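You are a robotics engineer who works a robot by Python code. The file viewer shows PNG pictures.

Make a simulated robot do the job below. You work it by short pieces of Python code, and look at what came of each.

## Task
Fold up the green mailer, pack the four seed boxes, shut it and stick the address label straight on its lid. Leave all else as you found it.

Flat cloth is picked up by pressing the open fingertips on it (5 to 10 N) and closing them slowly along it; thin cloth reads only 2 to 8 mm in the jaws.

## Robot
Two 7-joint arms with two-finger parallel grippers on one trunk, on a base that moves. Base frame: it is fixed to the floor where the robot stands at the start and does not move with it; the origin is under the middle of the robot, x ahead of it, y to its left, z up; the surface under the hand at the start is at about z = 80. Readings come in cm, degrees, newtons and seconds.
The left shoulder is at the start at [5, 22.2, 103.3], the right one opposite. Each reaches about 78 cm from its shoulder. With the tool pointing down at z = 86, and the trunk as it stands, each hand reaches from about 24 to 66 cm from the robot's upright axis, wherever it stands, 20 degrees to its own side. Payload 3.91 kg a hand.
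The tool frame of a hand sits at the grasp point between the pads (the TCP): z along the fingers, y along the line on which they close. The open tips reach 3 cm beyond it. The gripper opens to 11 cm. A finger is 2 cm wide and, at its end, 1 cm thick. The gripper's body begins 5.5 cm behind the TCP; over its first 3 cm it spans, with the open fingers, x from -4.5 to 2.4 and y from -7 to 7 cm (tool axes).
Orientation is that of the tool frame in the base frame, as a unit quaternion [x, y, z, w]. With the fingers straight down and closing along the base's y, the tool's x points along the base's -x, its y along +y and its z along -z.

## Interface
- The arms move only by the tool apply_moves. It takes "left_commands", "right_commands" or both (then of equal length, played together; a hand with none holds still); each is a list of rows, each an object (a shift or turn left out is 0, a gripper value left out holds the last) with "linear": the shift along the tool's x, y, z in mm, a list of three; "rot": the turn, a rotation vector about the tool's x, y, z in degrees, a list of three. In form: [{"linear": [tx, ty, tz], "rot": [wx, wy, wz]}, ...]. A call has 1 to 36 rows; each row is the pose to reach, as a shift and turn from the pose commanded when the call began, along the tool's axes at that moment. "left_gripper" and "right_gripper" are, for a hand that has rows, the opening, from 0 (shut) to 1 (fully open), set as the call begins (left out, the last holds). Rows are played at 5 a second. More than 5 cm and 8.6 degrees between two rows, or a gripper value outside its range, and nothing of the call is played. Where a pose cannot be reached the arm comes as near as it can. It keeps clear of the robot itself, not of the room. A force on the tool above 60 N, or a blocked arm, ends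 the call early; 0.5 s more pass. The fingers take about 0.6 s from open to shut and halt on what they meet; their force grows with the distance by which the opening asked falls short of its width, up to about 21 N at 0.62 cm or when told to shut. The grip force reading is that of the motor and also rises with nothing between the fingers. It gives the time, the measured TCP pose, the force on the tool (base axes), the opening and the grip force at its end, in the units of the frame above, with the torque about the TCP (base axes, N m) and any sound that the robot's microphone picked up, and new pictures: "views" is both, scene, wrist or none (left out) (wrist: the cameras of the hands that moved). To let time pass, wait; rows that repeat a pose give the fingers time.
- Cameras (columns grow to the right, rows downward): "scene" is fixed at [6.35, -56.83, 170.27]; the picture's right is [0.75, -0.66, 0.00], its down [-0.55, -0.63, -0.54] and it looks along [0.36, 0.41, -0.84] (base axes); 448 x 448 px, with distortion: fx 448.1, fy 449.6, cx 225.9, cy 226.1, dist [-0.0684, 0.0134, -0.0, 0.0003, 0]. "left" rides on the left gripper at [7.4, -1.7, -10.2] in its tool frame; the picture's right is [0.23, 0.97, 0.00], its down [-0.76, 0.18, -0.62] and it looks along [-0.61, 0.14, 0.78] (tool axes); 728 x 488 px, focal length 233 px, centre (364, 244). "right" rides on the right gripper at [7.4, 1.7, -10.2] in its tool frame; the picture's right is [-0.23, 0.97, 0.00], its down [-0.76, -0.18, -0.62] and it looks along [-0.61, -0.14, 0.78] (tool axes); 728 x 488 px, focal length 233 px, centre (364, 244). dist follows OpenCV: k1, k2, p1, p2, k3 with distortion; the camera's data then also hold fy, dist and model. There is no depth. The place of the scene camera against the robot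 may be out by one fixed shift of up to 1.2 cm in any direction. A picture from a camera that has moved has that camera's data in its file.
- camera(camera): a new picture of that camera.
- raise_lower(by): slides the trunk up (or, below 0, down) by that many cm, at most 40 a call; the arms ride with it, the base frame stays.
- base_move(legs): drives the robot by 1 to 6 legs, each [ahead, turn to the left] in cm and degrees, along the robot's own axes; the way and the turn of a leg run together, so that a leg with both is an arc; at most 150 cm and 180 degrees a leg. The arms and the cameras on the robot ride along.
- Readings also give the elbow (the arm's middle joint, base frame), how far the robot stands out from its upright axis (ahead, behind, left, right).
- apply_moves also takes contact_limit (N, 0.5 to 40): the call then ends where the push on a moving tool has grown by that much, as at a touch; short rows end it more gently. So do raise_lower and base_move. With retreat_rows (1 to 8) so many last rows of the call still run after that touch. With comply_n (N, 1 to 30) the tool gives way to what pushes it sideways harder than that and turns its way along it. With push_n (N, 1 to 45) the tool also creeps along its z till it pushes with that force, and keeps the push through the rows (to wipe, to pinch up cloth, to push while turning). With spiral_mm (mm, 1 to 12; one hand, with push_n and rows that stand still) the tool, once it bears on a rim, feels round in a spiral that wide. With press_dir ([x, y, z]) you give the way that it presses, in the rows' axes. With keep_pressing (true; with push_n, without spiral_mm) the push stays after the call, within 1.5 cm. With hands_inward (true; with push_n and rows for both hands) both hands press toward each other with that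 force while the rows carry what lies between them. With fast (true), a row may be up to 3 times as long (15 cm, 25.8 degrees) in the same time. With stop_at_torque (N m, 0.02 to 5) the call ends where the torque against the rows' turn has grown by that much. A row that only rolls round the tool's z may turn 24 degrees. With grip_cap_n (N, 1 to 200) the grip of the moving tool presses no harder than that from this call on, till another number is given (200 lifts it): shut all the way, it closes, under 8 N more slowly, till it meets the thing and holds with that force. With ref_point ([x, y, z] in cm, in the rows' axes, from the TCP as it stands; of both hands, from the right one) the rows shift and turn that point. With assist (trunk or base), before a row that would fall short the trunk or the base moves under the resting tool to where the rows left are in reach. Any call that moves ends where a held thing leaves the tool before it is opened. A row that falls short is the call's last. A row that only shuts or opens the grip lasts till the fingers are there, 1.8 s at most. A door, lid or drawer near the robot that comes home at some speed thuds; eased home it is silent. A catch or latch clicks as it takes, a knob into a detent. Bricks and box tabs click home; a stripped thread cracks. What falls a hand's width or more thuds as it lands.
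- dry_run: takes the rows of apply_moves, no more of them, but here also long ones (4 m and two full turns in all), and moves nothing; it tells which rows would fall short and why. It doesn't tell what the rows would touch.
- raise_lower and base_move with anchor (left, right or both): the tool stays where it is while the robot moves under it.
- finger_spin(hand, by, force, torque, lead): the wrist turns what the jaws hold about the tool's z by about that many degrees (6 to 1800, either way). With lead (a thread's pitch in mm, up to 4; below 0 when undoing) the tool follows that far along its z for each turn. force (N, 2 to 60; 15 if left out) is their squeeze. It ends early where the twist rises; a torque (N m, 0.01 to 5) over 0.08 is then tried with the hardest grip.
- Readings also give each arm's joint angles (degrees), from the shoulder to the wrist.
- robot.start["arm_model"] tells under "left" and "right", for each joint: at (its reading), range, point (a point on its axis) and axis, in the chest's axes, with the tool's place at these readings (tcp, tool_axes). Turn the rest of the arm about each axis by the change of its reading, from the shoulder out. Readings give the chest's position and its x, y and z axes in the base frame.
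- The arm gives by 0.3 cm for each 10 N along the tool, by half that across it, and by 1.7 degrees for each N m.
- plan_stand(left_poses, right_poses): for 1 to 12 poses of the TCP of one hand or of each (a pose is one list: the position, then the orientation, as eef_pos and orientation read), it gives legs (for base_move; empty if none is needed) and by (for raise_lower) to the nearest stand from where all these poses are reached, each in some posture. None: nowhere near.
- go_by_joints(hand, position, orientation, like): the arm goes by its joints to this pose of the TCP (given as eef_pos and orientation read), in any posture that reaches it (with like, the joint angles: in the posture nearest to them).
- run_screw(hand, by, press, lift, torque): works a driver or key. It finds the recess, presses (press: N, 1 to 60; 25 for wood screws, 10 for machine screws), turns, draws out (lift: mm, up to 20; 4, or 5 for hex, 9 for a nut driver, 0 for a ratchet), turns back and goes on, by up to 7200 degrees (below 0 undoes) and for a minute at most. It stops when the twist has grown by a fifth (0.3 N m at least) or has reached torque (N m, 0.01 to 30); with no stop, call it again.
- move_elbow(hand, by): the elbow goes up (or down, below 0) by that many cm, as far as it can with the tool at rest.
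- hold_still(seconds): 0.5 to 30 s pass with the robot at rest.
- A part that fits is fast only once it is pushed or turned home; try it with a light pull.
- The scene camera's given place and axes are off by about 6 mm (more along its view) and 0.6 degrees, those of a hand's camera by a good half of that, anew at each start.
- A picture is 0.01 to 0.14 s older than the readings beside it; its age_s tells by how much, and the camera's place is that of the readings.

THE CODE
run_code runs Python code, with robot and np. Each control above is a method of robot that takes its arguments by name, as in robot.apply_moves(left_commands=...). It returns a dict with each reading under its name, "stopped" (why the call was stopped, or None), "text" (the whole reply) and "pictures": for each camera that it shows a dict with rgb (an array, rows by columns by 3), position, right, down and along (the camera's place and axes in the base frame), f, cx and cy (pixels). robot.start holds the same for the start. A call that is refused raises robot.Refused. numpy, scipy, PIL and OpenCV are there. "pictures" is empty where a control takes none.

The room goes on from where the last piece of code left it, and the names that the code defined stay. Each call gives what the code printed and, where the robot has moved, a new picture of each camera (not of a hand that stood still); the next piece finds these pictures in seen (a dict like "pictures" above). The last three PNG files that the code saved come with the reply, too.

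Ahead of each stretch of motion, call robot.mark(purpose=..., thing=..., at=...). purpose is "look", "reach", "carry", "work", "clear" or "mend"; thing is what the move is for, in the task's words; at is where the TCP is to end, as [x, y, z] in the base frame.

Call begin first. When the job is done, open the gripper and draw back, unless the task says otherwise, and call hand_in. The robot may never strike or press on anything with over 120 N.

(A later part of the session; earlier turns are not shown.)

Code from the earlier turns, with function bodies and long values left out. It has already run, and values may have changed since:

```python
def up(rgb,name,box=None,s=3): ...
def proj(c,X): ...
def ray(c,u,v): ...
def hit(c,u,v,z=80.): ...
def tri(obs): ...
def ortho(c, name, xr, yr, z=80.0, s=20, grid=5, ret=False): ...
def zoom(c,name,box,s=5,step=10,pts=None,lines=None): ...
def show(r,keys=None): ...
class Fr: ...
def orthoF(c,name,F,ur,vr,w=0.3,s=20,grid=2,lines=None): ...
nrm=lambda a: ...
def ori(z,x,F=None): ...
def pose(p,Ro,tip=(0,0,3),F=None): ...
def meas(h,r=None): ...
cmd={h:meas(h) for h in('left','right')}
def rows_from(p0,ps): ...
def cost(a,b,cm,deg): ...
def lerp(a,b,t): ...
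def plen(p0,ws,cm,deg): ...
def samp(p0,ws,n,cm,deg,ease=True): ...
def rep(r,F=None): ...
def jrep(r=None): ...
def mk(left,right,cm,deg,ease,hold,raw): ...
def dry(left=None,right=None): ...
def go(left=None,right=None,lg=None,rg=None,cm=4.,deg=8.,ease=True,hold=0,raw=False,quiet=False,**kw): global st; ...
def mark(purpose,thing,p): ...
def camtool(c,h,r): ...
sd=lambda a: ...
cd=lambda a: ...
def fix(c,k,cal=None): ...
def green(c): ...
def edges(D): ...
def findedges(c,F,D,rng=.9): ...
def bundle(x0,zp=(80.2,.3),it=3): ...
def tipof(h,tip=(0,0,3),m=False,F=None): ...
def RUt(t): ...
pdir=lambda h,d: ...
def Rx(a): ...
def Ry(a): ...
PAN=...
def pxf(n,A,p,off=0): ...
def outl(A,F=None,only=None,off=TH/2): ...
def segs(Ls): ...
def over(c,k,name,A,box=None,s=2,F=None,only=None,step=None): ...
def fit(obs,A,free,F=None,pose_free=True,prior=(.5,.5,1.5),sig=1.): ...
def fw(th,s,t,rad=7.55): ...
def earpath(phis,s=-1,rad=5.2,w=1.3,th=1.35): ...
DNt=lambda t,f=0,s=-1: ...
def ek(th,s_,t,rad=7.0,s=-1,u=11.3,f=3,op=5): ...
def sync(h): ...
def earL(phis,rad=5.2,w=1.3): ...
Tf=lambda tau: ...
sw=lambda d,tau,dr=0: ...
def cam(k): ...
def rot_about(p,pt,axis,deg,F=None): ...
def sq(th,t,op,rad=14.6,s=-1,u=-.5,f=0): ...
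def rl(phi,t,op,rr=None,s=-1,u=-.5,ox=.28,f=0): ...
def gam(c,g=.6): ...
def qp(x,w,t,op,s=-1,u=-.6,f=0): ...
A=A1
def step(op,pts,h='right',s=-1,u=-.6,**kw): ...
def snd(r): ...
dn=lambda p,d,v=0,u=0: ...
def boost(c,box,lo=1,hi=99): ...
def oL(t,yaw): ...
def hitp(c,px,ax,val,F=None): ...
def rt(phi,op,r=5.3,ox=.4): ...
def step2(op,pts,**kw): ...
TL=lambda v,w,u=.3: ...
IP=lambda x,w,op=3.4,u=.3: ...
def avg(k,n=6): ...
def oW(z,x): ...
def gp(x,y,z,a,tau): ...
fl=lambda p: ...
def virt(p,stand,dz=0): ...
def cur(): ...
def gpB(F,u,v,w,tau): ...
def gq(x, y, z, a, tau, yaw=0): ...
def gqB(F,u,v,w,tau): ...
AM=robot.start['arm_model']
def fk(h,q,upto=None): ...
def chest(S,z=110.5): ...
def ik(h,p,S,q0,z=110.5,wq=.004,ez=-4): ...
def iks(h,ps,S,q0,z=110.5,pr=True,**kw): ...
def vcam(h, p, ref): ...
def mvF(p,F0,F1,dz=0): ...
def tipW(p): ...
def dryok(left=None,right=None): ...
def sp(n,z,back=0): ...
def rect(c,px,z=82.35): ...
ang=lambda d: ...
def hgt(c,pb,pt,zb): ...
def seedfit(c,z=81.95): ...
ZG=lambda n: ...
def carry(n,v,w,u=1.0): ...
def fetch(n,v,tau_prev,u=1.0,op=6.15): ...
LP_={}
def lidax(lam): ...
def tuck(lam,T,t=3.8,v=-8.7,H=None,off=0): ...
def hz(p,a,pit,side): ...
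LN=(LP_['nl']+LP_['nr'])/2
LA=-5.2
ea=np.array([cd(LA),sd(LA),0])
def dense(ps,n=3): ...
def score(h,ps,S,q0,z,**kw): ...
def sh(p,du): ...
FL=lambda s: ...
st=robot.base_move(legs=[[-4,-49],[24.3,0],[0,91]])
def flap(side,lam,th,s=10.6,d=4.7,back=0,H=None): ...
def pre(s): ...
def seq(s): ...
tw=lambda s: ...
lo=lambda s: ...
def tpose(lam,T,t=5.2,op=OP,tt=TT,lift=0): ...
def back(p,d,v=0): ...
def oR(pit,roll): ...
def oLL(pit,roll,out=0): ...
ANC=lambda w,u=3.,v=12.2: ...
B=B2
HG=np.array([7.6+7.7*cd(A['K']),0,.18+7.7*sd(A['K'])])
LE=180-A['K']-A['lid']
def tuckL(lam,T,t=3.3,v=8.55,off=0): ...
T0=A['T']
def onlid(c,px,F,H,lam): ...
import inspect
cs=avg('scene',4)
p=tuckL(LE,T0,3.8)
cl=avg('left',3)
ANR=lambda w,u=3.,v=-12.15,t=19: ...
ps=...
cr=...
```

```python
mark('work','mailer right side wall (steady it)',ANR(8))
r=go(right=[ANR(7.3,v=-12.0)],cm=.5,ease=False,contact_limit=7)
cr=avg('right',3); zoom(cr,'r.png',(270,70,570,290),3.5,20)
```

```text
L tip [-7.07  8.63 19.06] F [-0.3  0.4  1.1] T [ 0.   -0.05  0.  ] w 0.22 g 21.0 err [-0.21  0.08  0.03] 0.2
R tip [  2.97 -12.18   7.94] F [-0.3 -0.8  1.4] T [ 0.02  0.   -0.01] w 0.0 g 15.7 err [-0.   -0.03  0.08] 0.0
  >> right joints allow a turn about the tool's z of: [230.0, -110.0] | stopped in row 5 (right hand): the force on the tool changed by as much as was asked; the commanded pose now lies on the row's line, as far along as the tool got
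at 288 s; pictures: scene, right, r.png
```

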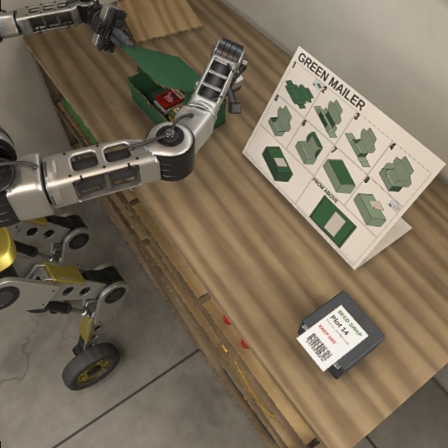

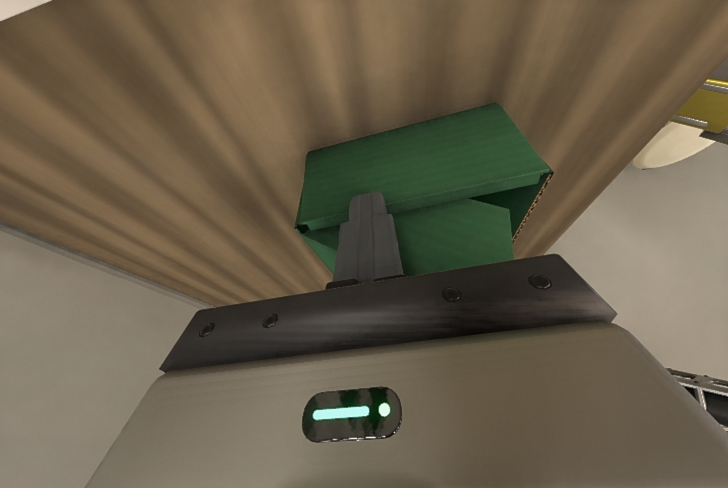

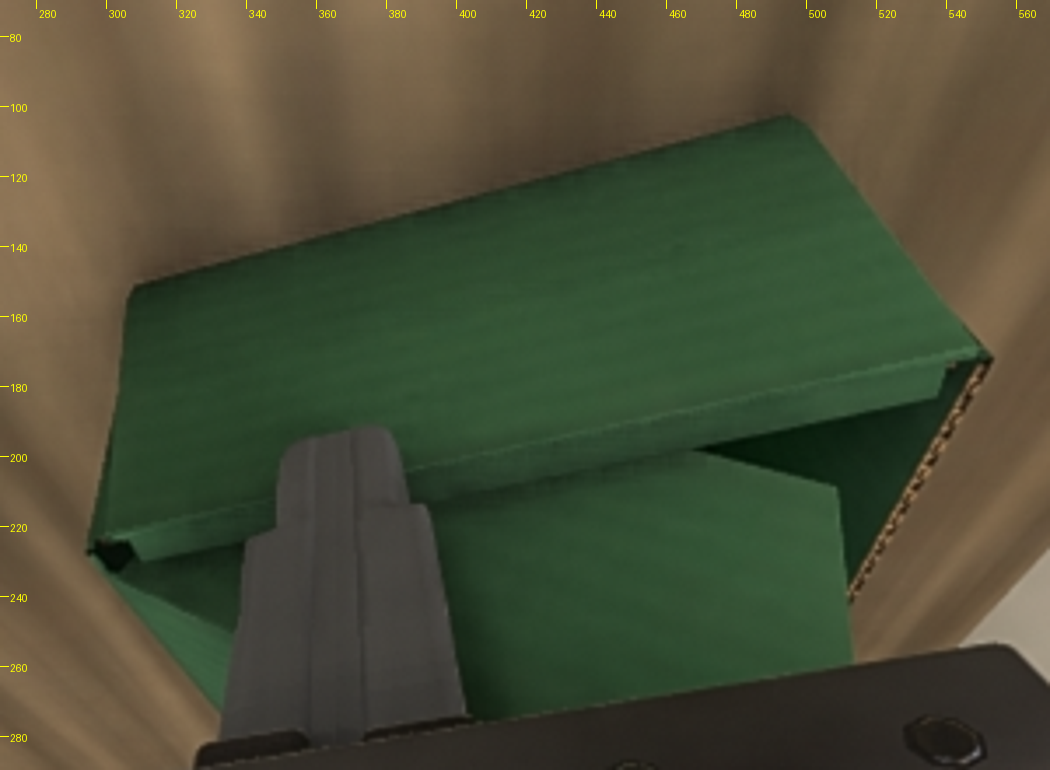

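```python
Ts=np.linspace(T0,60,10)[1:]; lam_=lambda T: np.interp(T,[T0,99.5],[LE,33])
ps=[tuckL(lam_(T),T,3.8) for T in Ts]
pr=(cmd['right'][0]+np.array([0,0,-.35]),cmd['right'][1])
if dryok(left=ps):
    mark('work','mailer tuck flap (fold it)',ps[-1])
    r=go(right=[pr],ease=False,cm=.4)
    r=go(left=ps,deg=6,cm=1.,contact_limit=14)
    print(snd(r))
cl=avg('left',3); zoom(cl,'l.png',(150,0,550,330),2.5,50)
```

```text
L tip [-7.08  8.63 19.06] F [1.  0.4 0.5] T [-0.05 -0.    0.01] w 0.22 g 20.8 err [-0.22  0.08  0.03] 0.2
R tip [  2.99 -12.15   7.92] F [-0.4 -1.1  7.5] T [0.04 0.04 0.  ] w 0.0 g 16.1 err [ 0.   -0.01  0.41] 0.3
  >> right joints allow a turn about the tool's z of: [230.0, -110.0]
L tip [-7.71  8.44 14.73] F [1.1 1.1 0. ] T [0.11 0.27 0.01] w 0.23 g 20.7 err [-0.18 -0.11 -0.  ] 0.6
R tip [  3.   -12.12   7.91] F [-0.8 -1.   6.5] T [ 0.12  0.04 -0.01] w 0.0 g 16.3 err [0.01 0.01 0.4 ] 0.4
  >> left joints allow a turn about the tool's z of: [160.0, -240.0]
[]
at 292 s; pictures: scene, left, l.png
```

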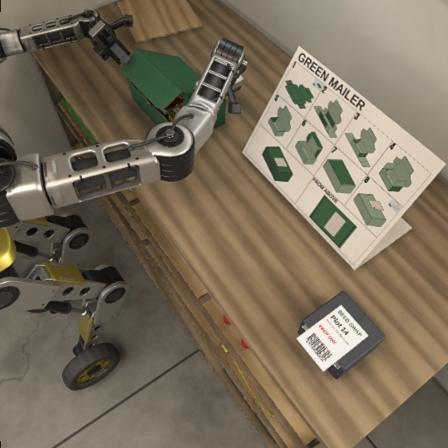

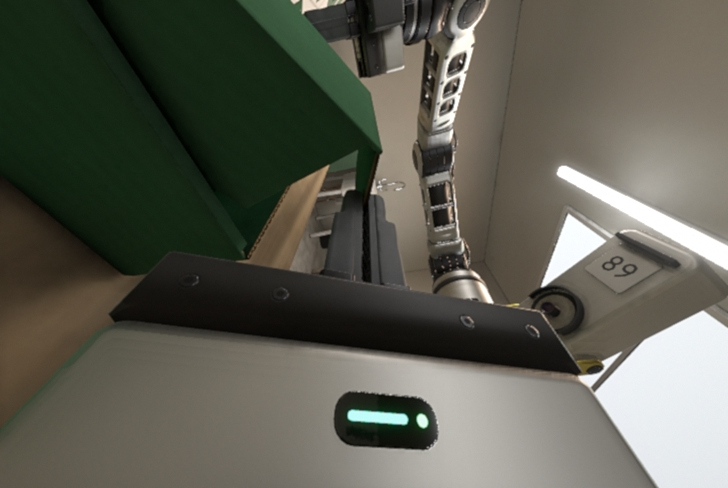

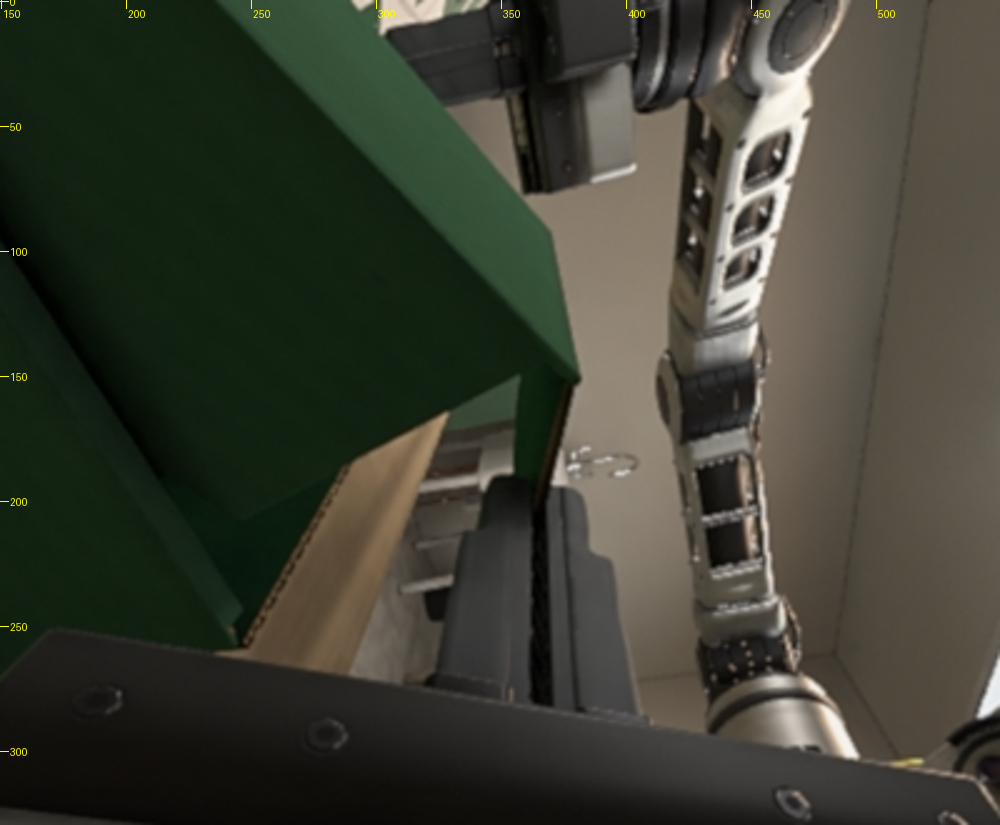

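```python
Ts=np.linspace(60,99.5,8)[1:]
ps=[sh(tuckL(lam_(T),T,3.8),0.15*(T-60)/39.5) for T in Ts]
if dryok(left=ps):
    mark('work','mailer tuck flap (fold it)',ps[-1])
    r=go(left=ps,deg=6,cm=1.,contact_limit=12)
    print(snd(r))
cl=avg('left',3); A.update(lid=LE); 
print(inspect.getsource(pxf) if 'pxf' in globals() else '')
zoom(gam(cl) if False else cl,'l.png',(150,0,550,330),2.5,50)
cs=avg('scene',4); zoom(cs,'s.png',(100,30,250,160),6,10)
cr=avg('right',3); zoom(cr,'r.png',(400,100,600,290),4,20)
```

```text
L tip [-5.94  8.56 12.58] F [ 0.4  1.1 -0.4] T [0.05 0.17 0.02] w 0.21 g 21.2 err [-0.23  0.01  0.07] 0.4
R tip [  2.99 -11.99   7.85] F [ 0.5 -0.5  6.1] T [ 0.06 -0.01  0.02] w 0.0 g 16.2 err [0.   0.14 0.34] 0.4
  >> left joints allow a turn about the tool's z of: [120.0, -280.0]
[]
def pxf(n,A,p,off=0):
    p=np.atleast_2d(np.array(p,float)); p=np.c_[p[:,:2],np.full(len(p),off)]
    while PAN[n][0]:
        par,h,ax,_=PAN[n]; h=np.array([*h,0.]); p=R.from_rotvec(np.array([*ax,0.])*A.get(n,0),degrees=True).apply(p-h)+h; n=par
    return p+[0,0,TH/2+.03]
at 294 s; pictures: scene, left, l.png, s.png, r.png
```

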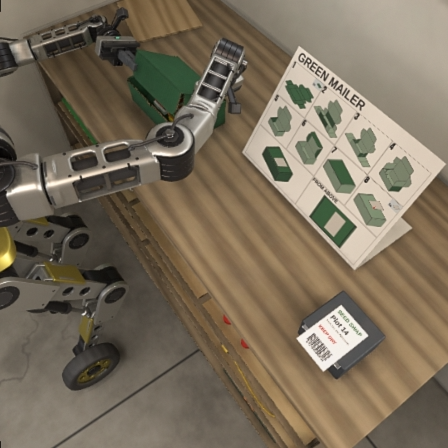

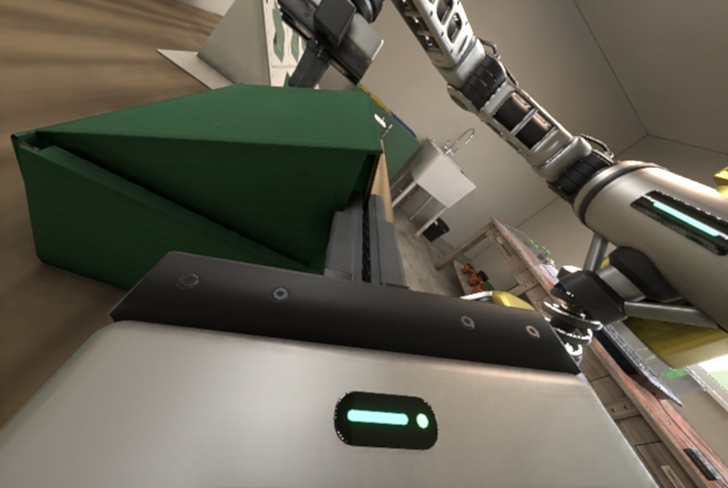

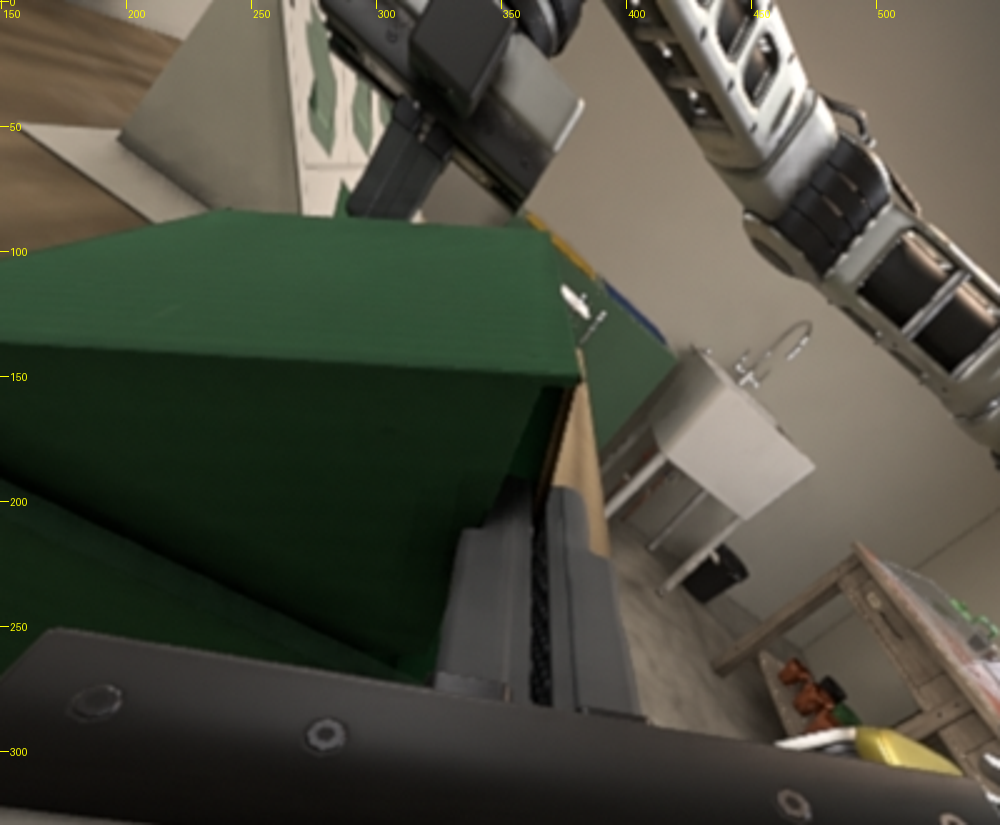

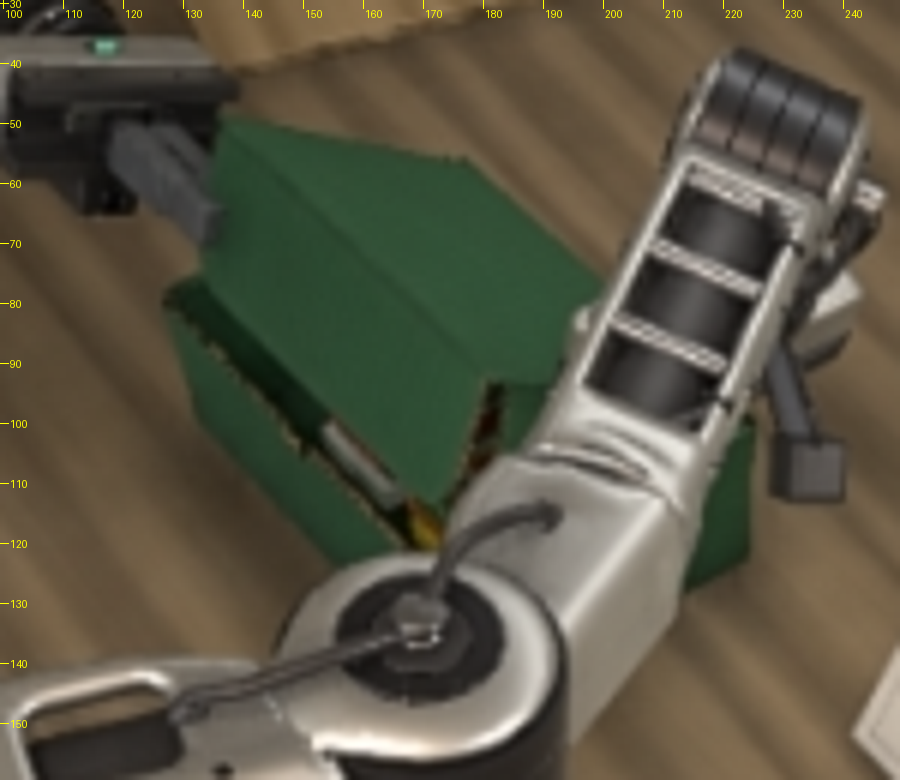

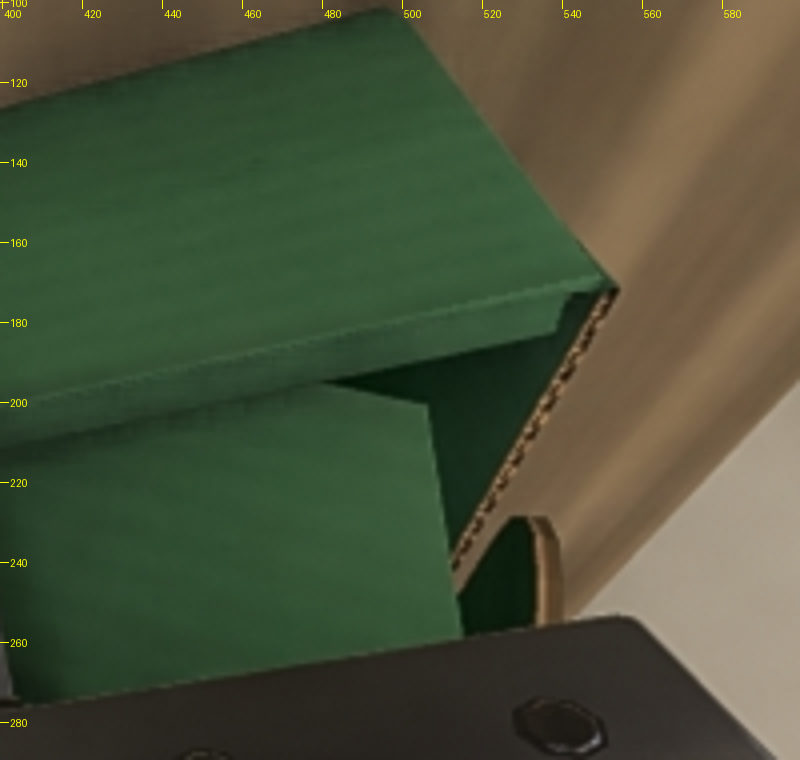

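```python
A.update(lid=180-A['K']-33,T=99.5)
over(cr,'right','r.png',A,box=(400,100,600,290),s=5,only=['T','F','dR','lid'] )
over(cs,'scene','s.png',A,box=(100,30,250,160),s=6,only=['T','F','lid'])
print({k:np.array(v[3]).round(2).tolist() for k,v in PAN.items() if k in('T','F')},PAN['T'][:3])
```

```text
{'F': [[-7.6, -11.55], [-15.25, -11.55], [-15.25, -1.0], [-14.25, -0.5], [-14.25, 0.5], [-15.25, 1.0], [-15.25, 11.55], [-7.6, 11.55]], 'T': [[30.25, -10.15], [35.8, -10.15], [36.9, -9.7], [37.3, -8.6], [37.3, 8.6], [36.9, 9.7], [35.8, 10.15], [30.25, 10.15]]} ('lid', (30.25, 0), (0, -1))
at 294 s; pictures: r.png, s.png
```

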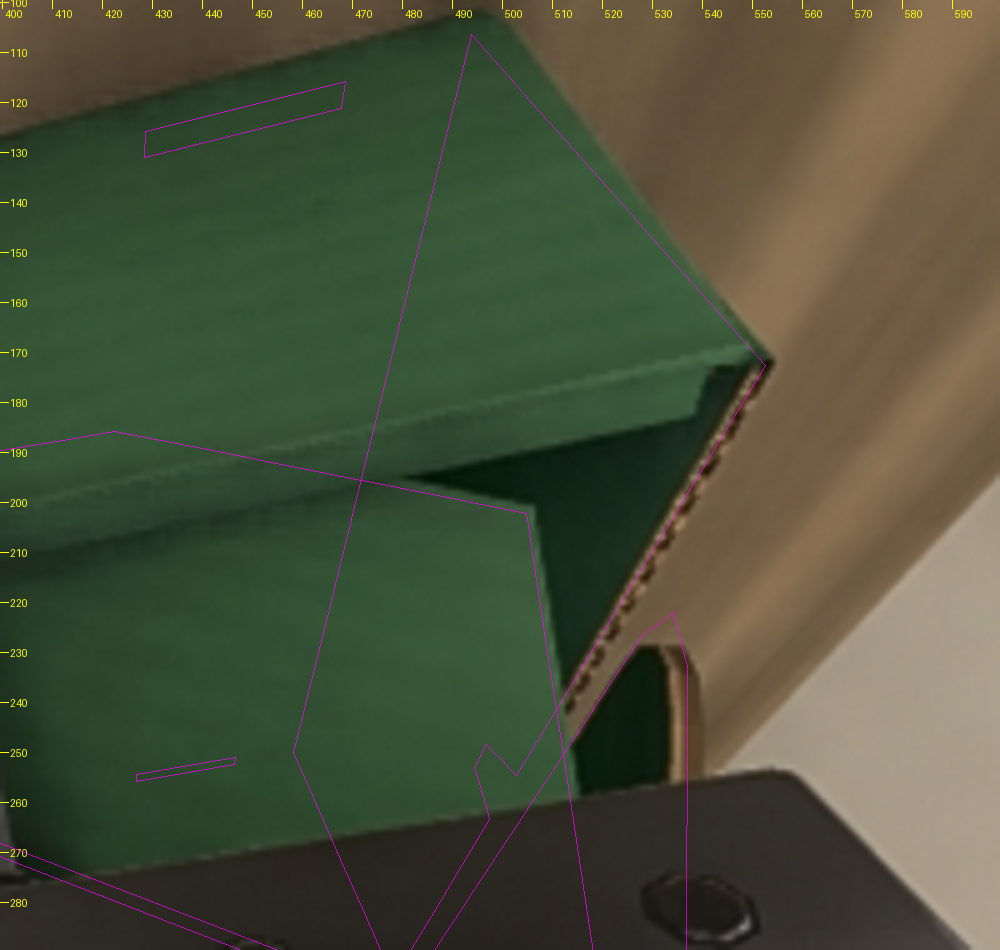

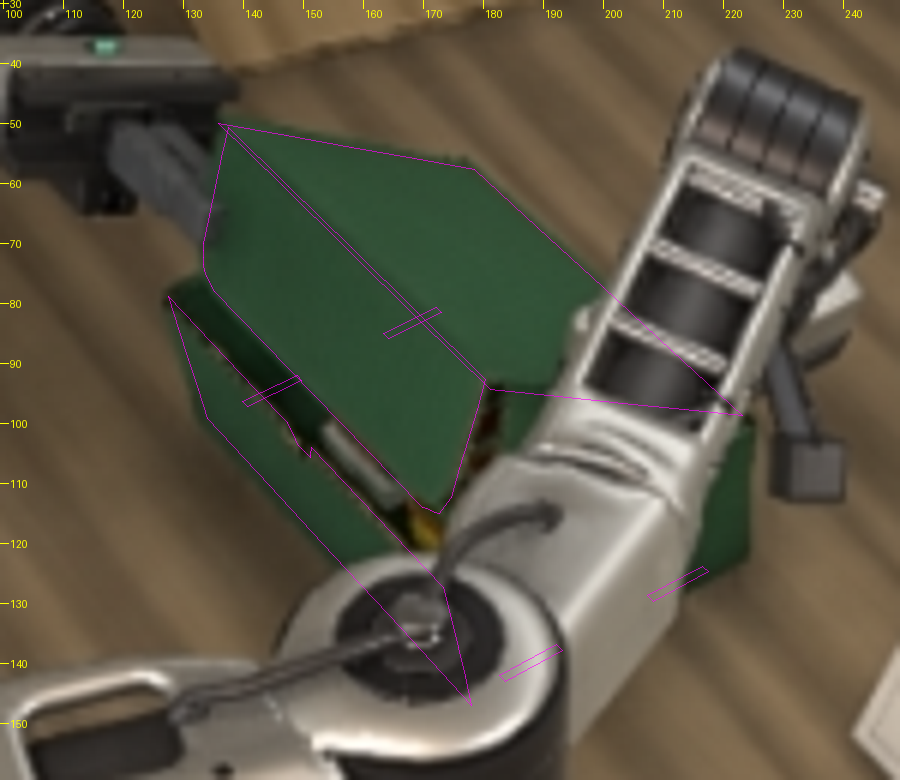

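```python
ps=[sh(tuckL(l,99.5,3.8),0.15) for l in np.linspace(33,21,7)[1:]]
if dryok(left=ps):
    mark('work','mailer lid (guide the tuck in)',ps[-1])
    r=go(left=ps,deg=3,cm=.6,contact_limit=8)
    print(snd(r))
A.update(lid=180-A['K']-21)
cs=avg('scene',4); zoom(cs,'s.png',(100,30,250,160),6,10)
cr=avg('right',3); over(cr,'right','r.png',A,box=(400,100,600,290),s=5,only=['T','F','dR','lid'] )
```

```text
L tip [-6.51  8.68  9.46] F [0.7 1.7 0. ] T [0.11 0.22 0.08] w 0.21 g 21.2 err [-0.15  0.13 -0.03] 0.3
R tip [  3.   -11.99   7.84] F [-0.8 -1.2  5.9] T [0.06 0.03 0.02] w 0.0 g 16.4 err [0.01 0.14 0.33] 0.5
  >> left joints allow a turn about the tool's z of: [100.0, -300.0]
[]
at 296 s; pictures: scene, left, s.png, r.png
```

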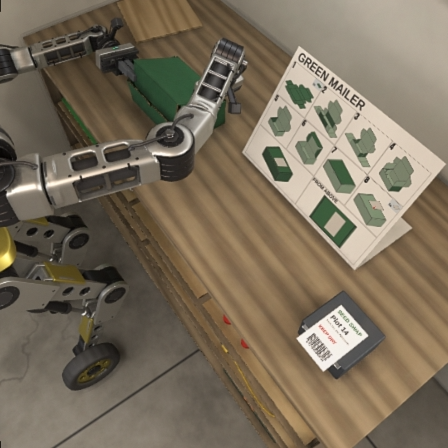

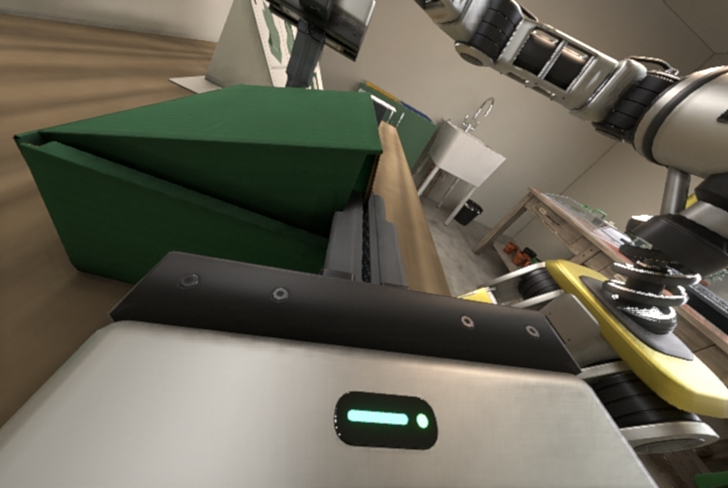

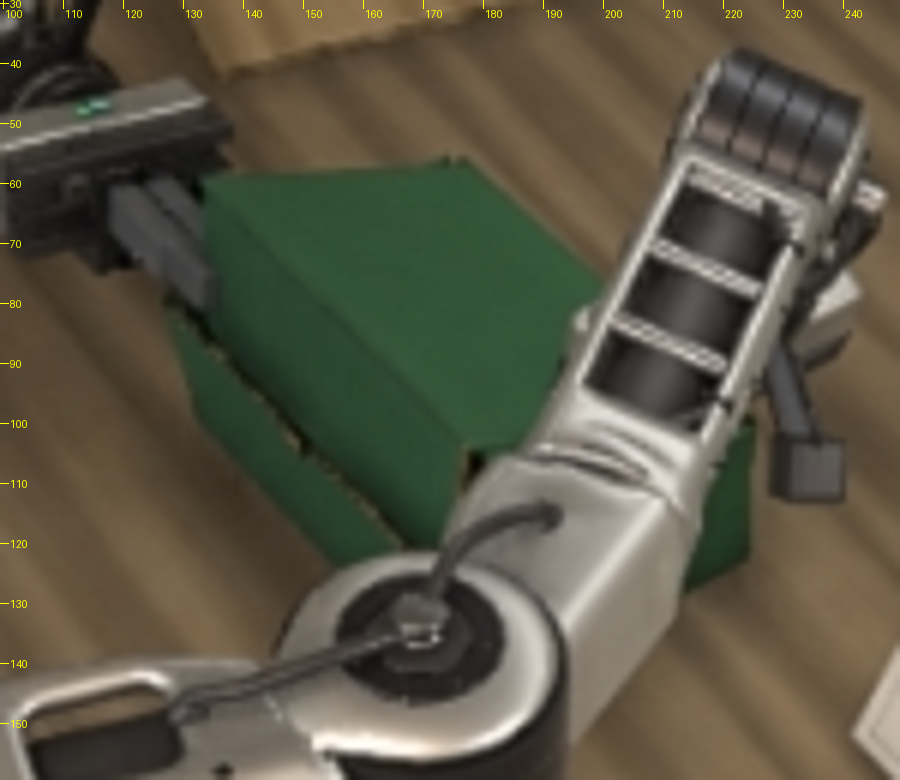

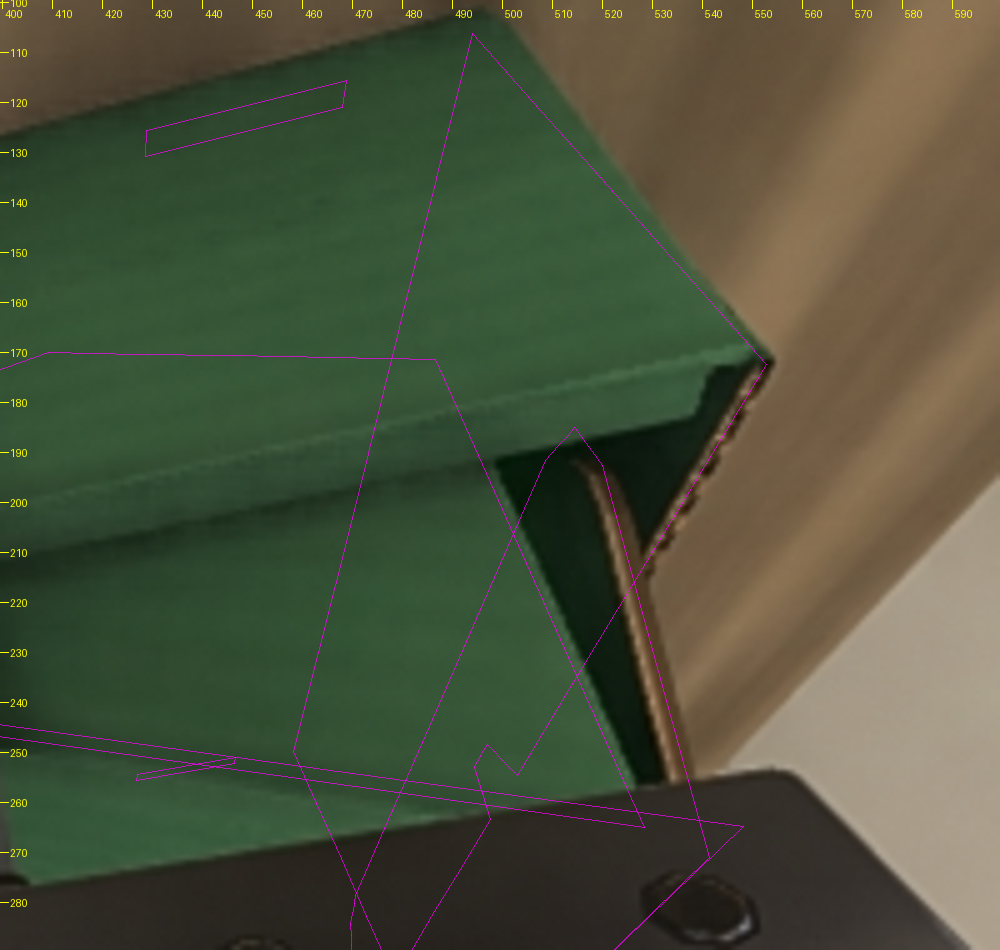

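```python
PL=lambda w,u=-4.,v=0.: pose([u,v,w],RUt(0))
ps=[ANR(10.5,2.8,-12.6),pose([0.5,-11,14],ori([0,sd(13),-1],[0,-1,0])),pose([-3,-4.5,15.5],ori([0,sd(5),-1],[0,-1,0])),PL(14.6,-4,-.5),PL(13.3)]
p0=cmd['left']; S_,N_=lidax(21); O_=sd(99.5)*S_-cd(99.5)*N_
p1=(p0[0]+B.R@(0.4*O_+[0,0,.05]),p0[1]); p2=back(p1,4.5)
if dryok(right=ps+[PL(7.6,-4.6)]) and dryok(left=[p1,p2]):
    mark('reach','mailer lid',ps[-1])
    r=go(right=ps,cm=3.)
    mark('clear','mailer tuck flap',p2)
    r=go(left=[p1],lg=1.1,hold=2,ease=False)
    if r['stopped']: print('again'); 
    else: r=go(left=[p2],cm=1.5,contact_limit=5)
cs=avg('scene',4); zoom(cs,'s.png',(100,30,250,160),6,10)
```

```text
L tip [-6.5   8.38  9.46] F [-1.4 -1.   0.3] T [ 0.15  0.16 -0.05] w 0.21 g 21.1 err [-0.14 -0.17 -0.03] 0.3
R tip [-4.08 -0.02 13.33] F [-0.6  0.2 -1.3] T [-0.04  0.03  0.03] w 0.0 g 16.4 err [-0.08 -0.02  0.03] 0.2
  >> right joints allow a turn about the tool's z of: [200.0, -140.0]
L tip [-6.92  8.41  9.61] F [1.3 0.3 0.5] T [-0.02  0.01  0.01] w 1.1 g 0.2 err [-0.17 -0.14 -0.02] 0.4
R tip [-4.09  0.   13.37] F [-0.   0.6  1.6] T [-0.01  0.03  0.02] w 0.0 g 16.3 err [-0.09 -0.01  0.07] 0.3
  >> left_mean force: [0.45, -0.08, -0.13] | right_mean force: [-0.26, 0.28, 0.61] | left joints allow a turn about the tool's z of: [100.0, -300.0]
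L tip [-6.95 12.99  9.74] F [-0.3 -0.3 -0.1] T [0.02 0.04 0.03] w 1.09 g 0.1 err [-0.2  -0.06  0.11] 0.4
R tip [-4.1  -0.   13.34] F [-0.3 -0.8  1.1] T [-0.    0.02 -0.03] w 0.0 g 16.0 err [-0.1  -0.01  0.04] 0.2
  >> left joints allow a turn about the tool's z of: [100.0, -280.0]
at 301 s; pictures: scene, right, left, s.png
```

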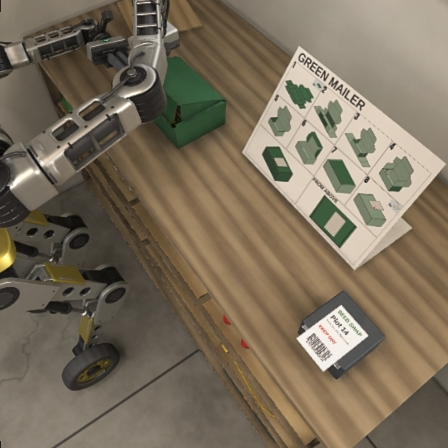

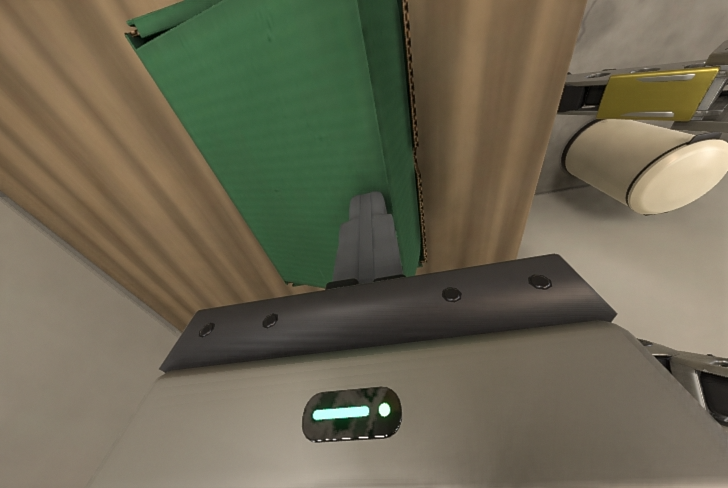

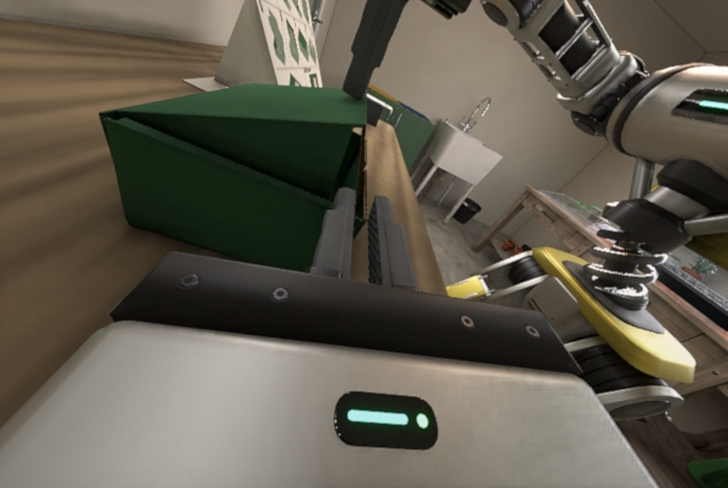

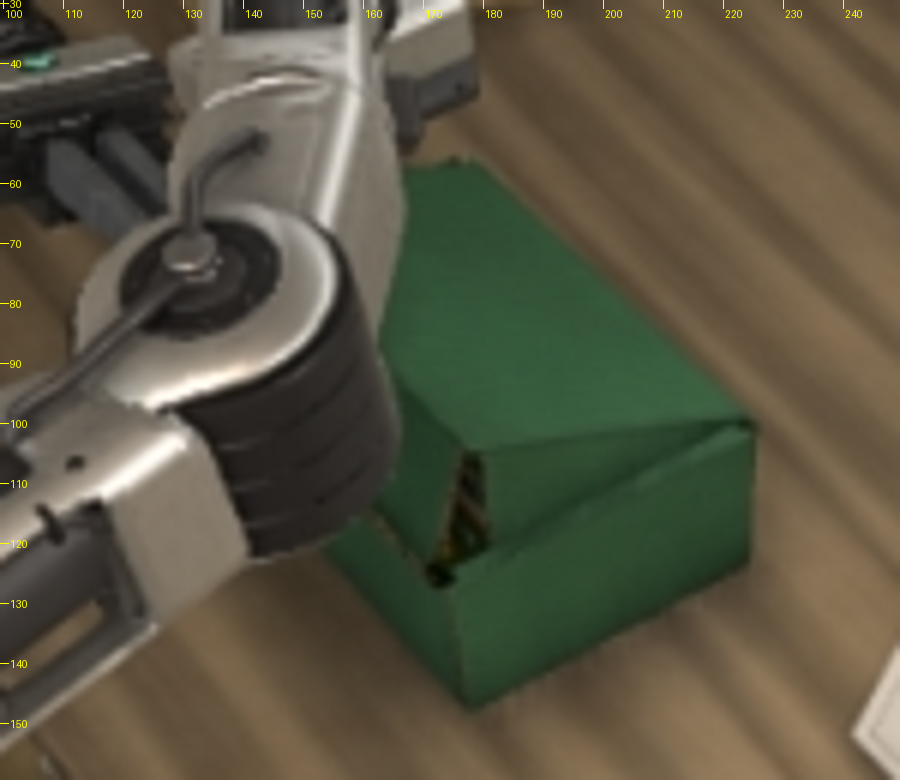

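```python
def lp(l): 
    S_,N_=lidax(l); q=HG+14.1*S_-0.16*N_; return PL(q[2],q[0]+.88)
ps=[lp(l) for l in np.linspace(20,0,9)]
print([B.l(tipW(p)).round(2).tolist() for p in ps])
if dryok(right=ps):
    mark('work','mailer lid (press it shut)',ps[-1])
    r=go(right=ps,cm=.7,contact_limit=14,hold=1); print(snd(r))
cl=avg('left',3); zoom(cl,'l.png',(80,60,480,300),2.5,20)
cs=avg('scene',4); zoom(cs,'s.png',(100,30,250,160),6,10)
```

```text
[[-4.12, 0.0, 12.83], [-4.32, -0.0, 12.25], [-4.5, 0.0, 11.66], [-4.65, -0.0, 11.06], [-4.78, -0.0, 10.46], [-4.88, 0.0, 9.86], [-4.96, 0.0, 9.25], [-5.0, 0.0, 8.63], [-5.02, 0.0, 8.02]]
L tip [-6.96 13.19  9.54] F [ 0.5  1.5 -0.3] T [0.02 0.02 0.03] w 1.09 g 0.0 err [-0.21  0.14 -0.09] 0.4
R tip [-5.   -0.09  8.18] F [0.8 0.4 2.9] T [-0.    0.02 -0.05] w 0.0 g 16.7 err [ 0.01 -0.1   0.16] 0.3
  >> right joints allow a turn about the tool's z of: [200.0, -140.0]
[]
at 304 s; pictures: scene, right, l.png, s.png
```

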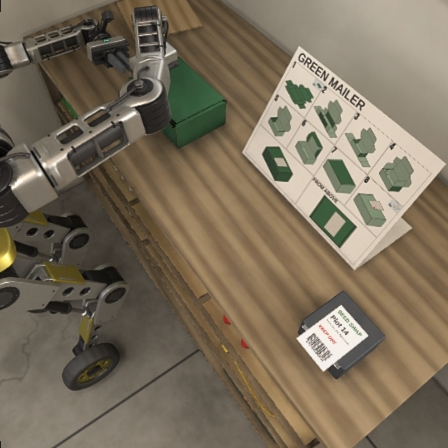

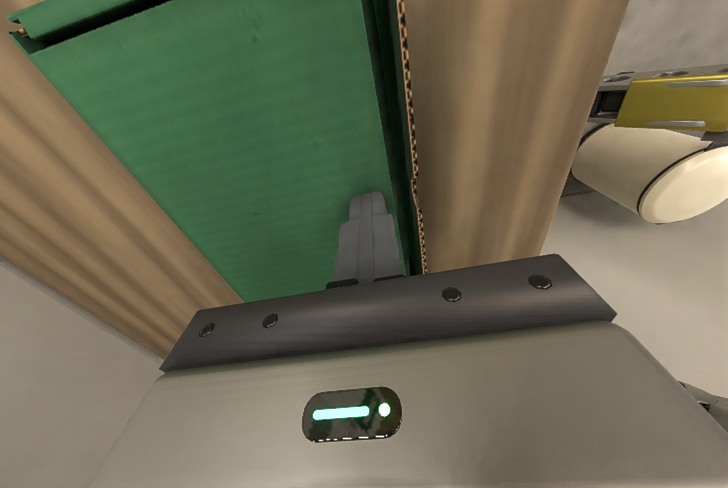

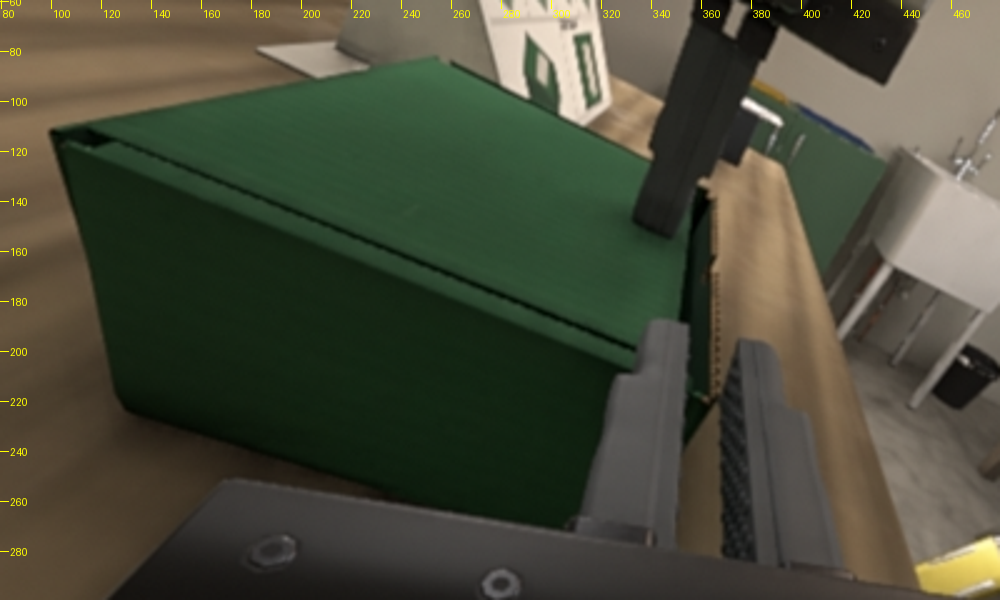

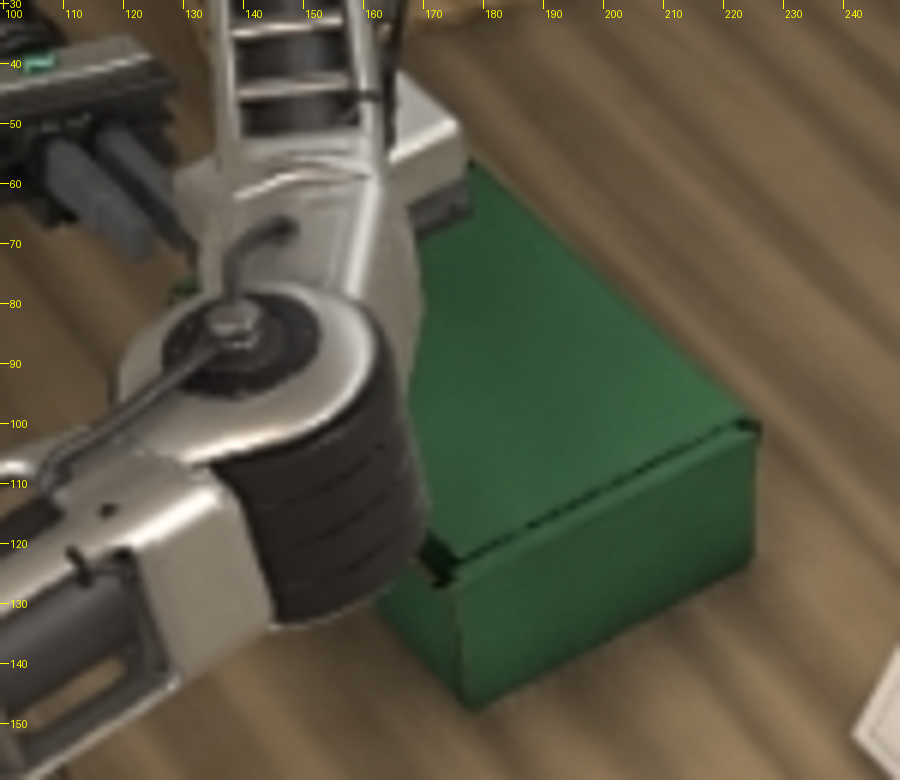

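```python
p=PL(7.0,-5.02)
mark('work','mailer lid (press it home)',p)
r=go(right=[p],cm=.25,ease=False,contact_limit=7); print(snd(r))
cl=avg('left',3); zoom(cl,'l.png',(80,60,480,300),2.5,20)
```

```text
L tip [-6.96 13.18  9.54] F [ 0.4 -0.7  0.1] T [0. 0. 0.] w 1.09 g 0.0 err [-0.2   0.13 -0.09] 0.3
R tip [-5.12  0.01  7.51] F [ 0.6 -0.7  1.2] T [-0.02 -0.02  0.  ] w 0.0 g 16.5 err [ 0.01 -0.01  0.06] 0.0
  >> right joints allow a turn about the tool's z of: [200.0, -140.0] | stopped in row 5 (right hand): the force on the tool changed by as much as was asked; the commanded pose now lies on the row's line, as far along as the tool got
[]
at 305 s; pictures: scene, right, l.png
```

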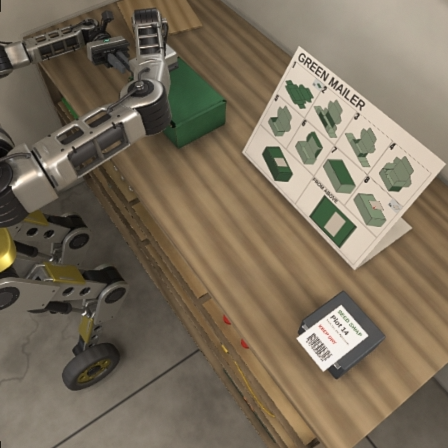

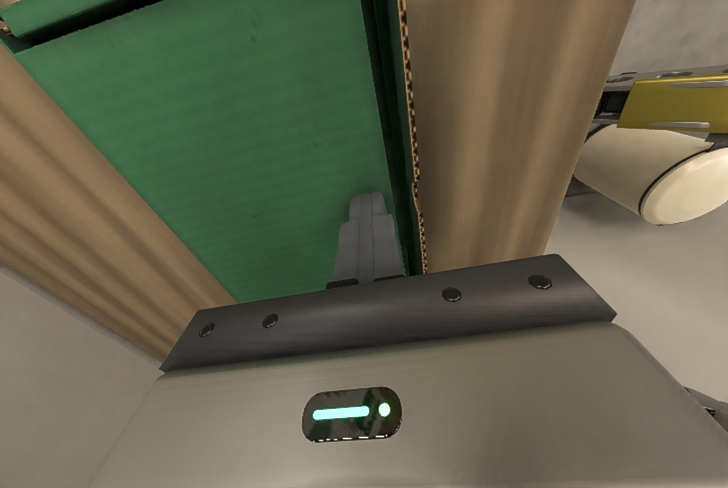

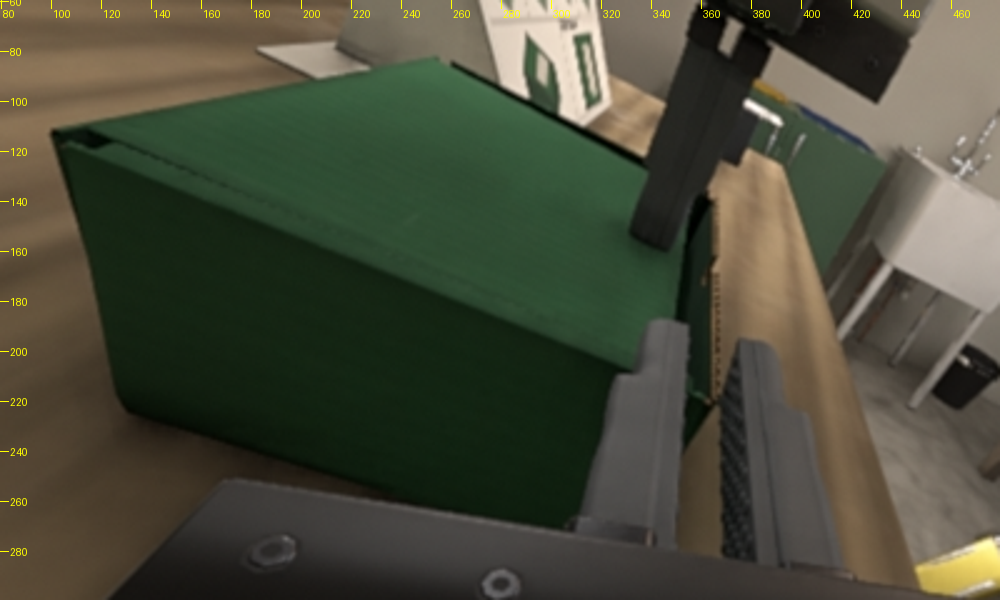

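```python
cs=avg('scene',8); zoom(cs,'s.png',(285,280,395,390),9,10,lines=[list(LP_)+[LP_[0]]])
print(np.round(LP_,2),LN,LA,ea)
print(st['right_joint angles'],AM['right']['range'])
print([l for l in st['text'].split('\n')])
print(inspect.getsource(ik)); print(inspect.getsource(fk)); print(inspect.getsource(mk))
```

```text
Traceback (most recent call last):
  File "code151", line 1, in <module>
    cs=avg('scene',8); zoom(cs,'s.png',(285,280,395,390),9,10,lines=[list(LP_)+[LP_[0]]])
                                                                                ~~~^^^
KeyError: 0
at 305 s; pictures: none, as the robot has not moved
```

```python
print(LP_,LN,LA,ea)
L4=list(LP_.values()); zoom(fix(cs,'scene'),'s.png',(285,280,395,390),9,10,pts=L4)
print(st['right_joint angles'],AM['right']['range'])
print([l for l in st['text'].split('\n')])
```

```text
{'nl': array([ 34.73220802, -43.78600208,  87.32007248]), 'nr': array([ 34.10486614, -51.47792672,  87.27273958]), 'fl': array([ 46.11084052, -44.84537523,  87.53894714]), 'fr': array([ 45.44543698, -52.51084309,  87.5013514 ]), 'bnl': array([ 38.34056863, -42.15311163,  87.20702364]), 'bfl': array([ 48.8572625 , -42.97475811,  87.41323783]), 'bfr': array([ 47.81813034, -54.70910313,  87.37706096]), 'base_nl': array([ 38.29968737, -42.09789654,  80.14479262]), 'base_nr': array([ 37.29315101, -53.81809168,  80.10520747])} [ 34.41853708 -47.6319644   87.29640603] -5.2 [ 0.9958844  -0.09063258  0.        ]
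[92.2, 1.4, -95.0, 64.0, 94.0, -86.4, -27.4] [[-66.0, 170.0], [-23.0, 147.0], [-147.0, 147.0], [2.0, 144.0], [-164.0, 164.0], [-115.0, 115.0], [-172.0, 172.0]]
['clock: 305.2', 'left_eef_pos: [52.4, 41.7, 89.53]', 'left_orientation: [0.533, -0.462, 0.432, 0.562]', 'left_wrist_force: [0.4, -0.7, 0.1]', 'left_wrist_torque: [0.0, 0.0, 0.0]', 'left_gripper_width: 1.09', 'left_grasp_force: 0.0', 'left_joint angles: [33.5, 39.8, -29.1, 68.6, -42.3, 83.5, -80.1]', 'left_elbow: [24.92, 63.8, 91.54]', 'right_eef_pos: [53.25, 25.44, 90.51]', 'right_orientation: [-0.686, 0.727, 0.0, 0.002]', 'right_wrist_force: [0.6, -0.7, 1.2]', 'right_wrist_torque: [-0.02, -0.02, 0.0]', 'right_gripper_width: 0.0', 'right_grasp_force: 16.5', 'right_joint angles: [92.2, 1.4, -95.0, 64.0, 94.0, -86.4, -27.4]', 'right_elbow: [36.91, 1.74, 111.25]', "right joints allow a turn about the tool's z of: [200.0, -140.0]", 'trunk travel left (down, up): [-34.4, 13.9]', 'robot x, y, heading: [3.18, 24.47, -3.1]', 'stands out: [55.5, 29.3, 47.6, 29.3]', 'chest position: [3.23, 24.7, 110.19]', 'chest axes: [[0.9984, -0.056, 0.0001], [0.056, 0.9984, 0.0], [-0.0001, 0.0, 1.0]]', "stopped in row 5 (right hand): the force on the tool changed by as much as was asked; the commanded pose now lies on the row's line, as far along as the tool got"]
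at 305 s; pictures: s.png
```

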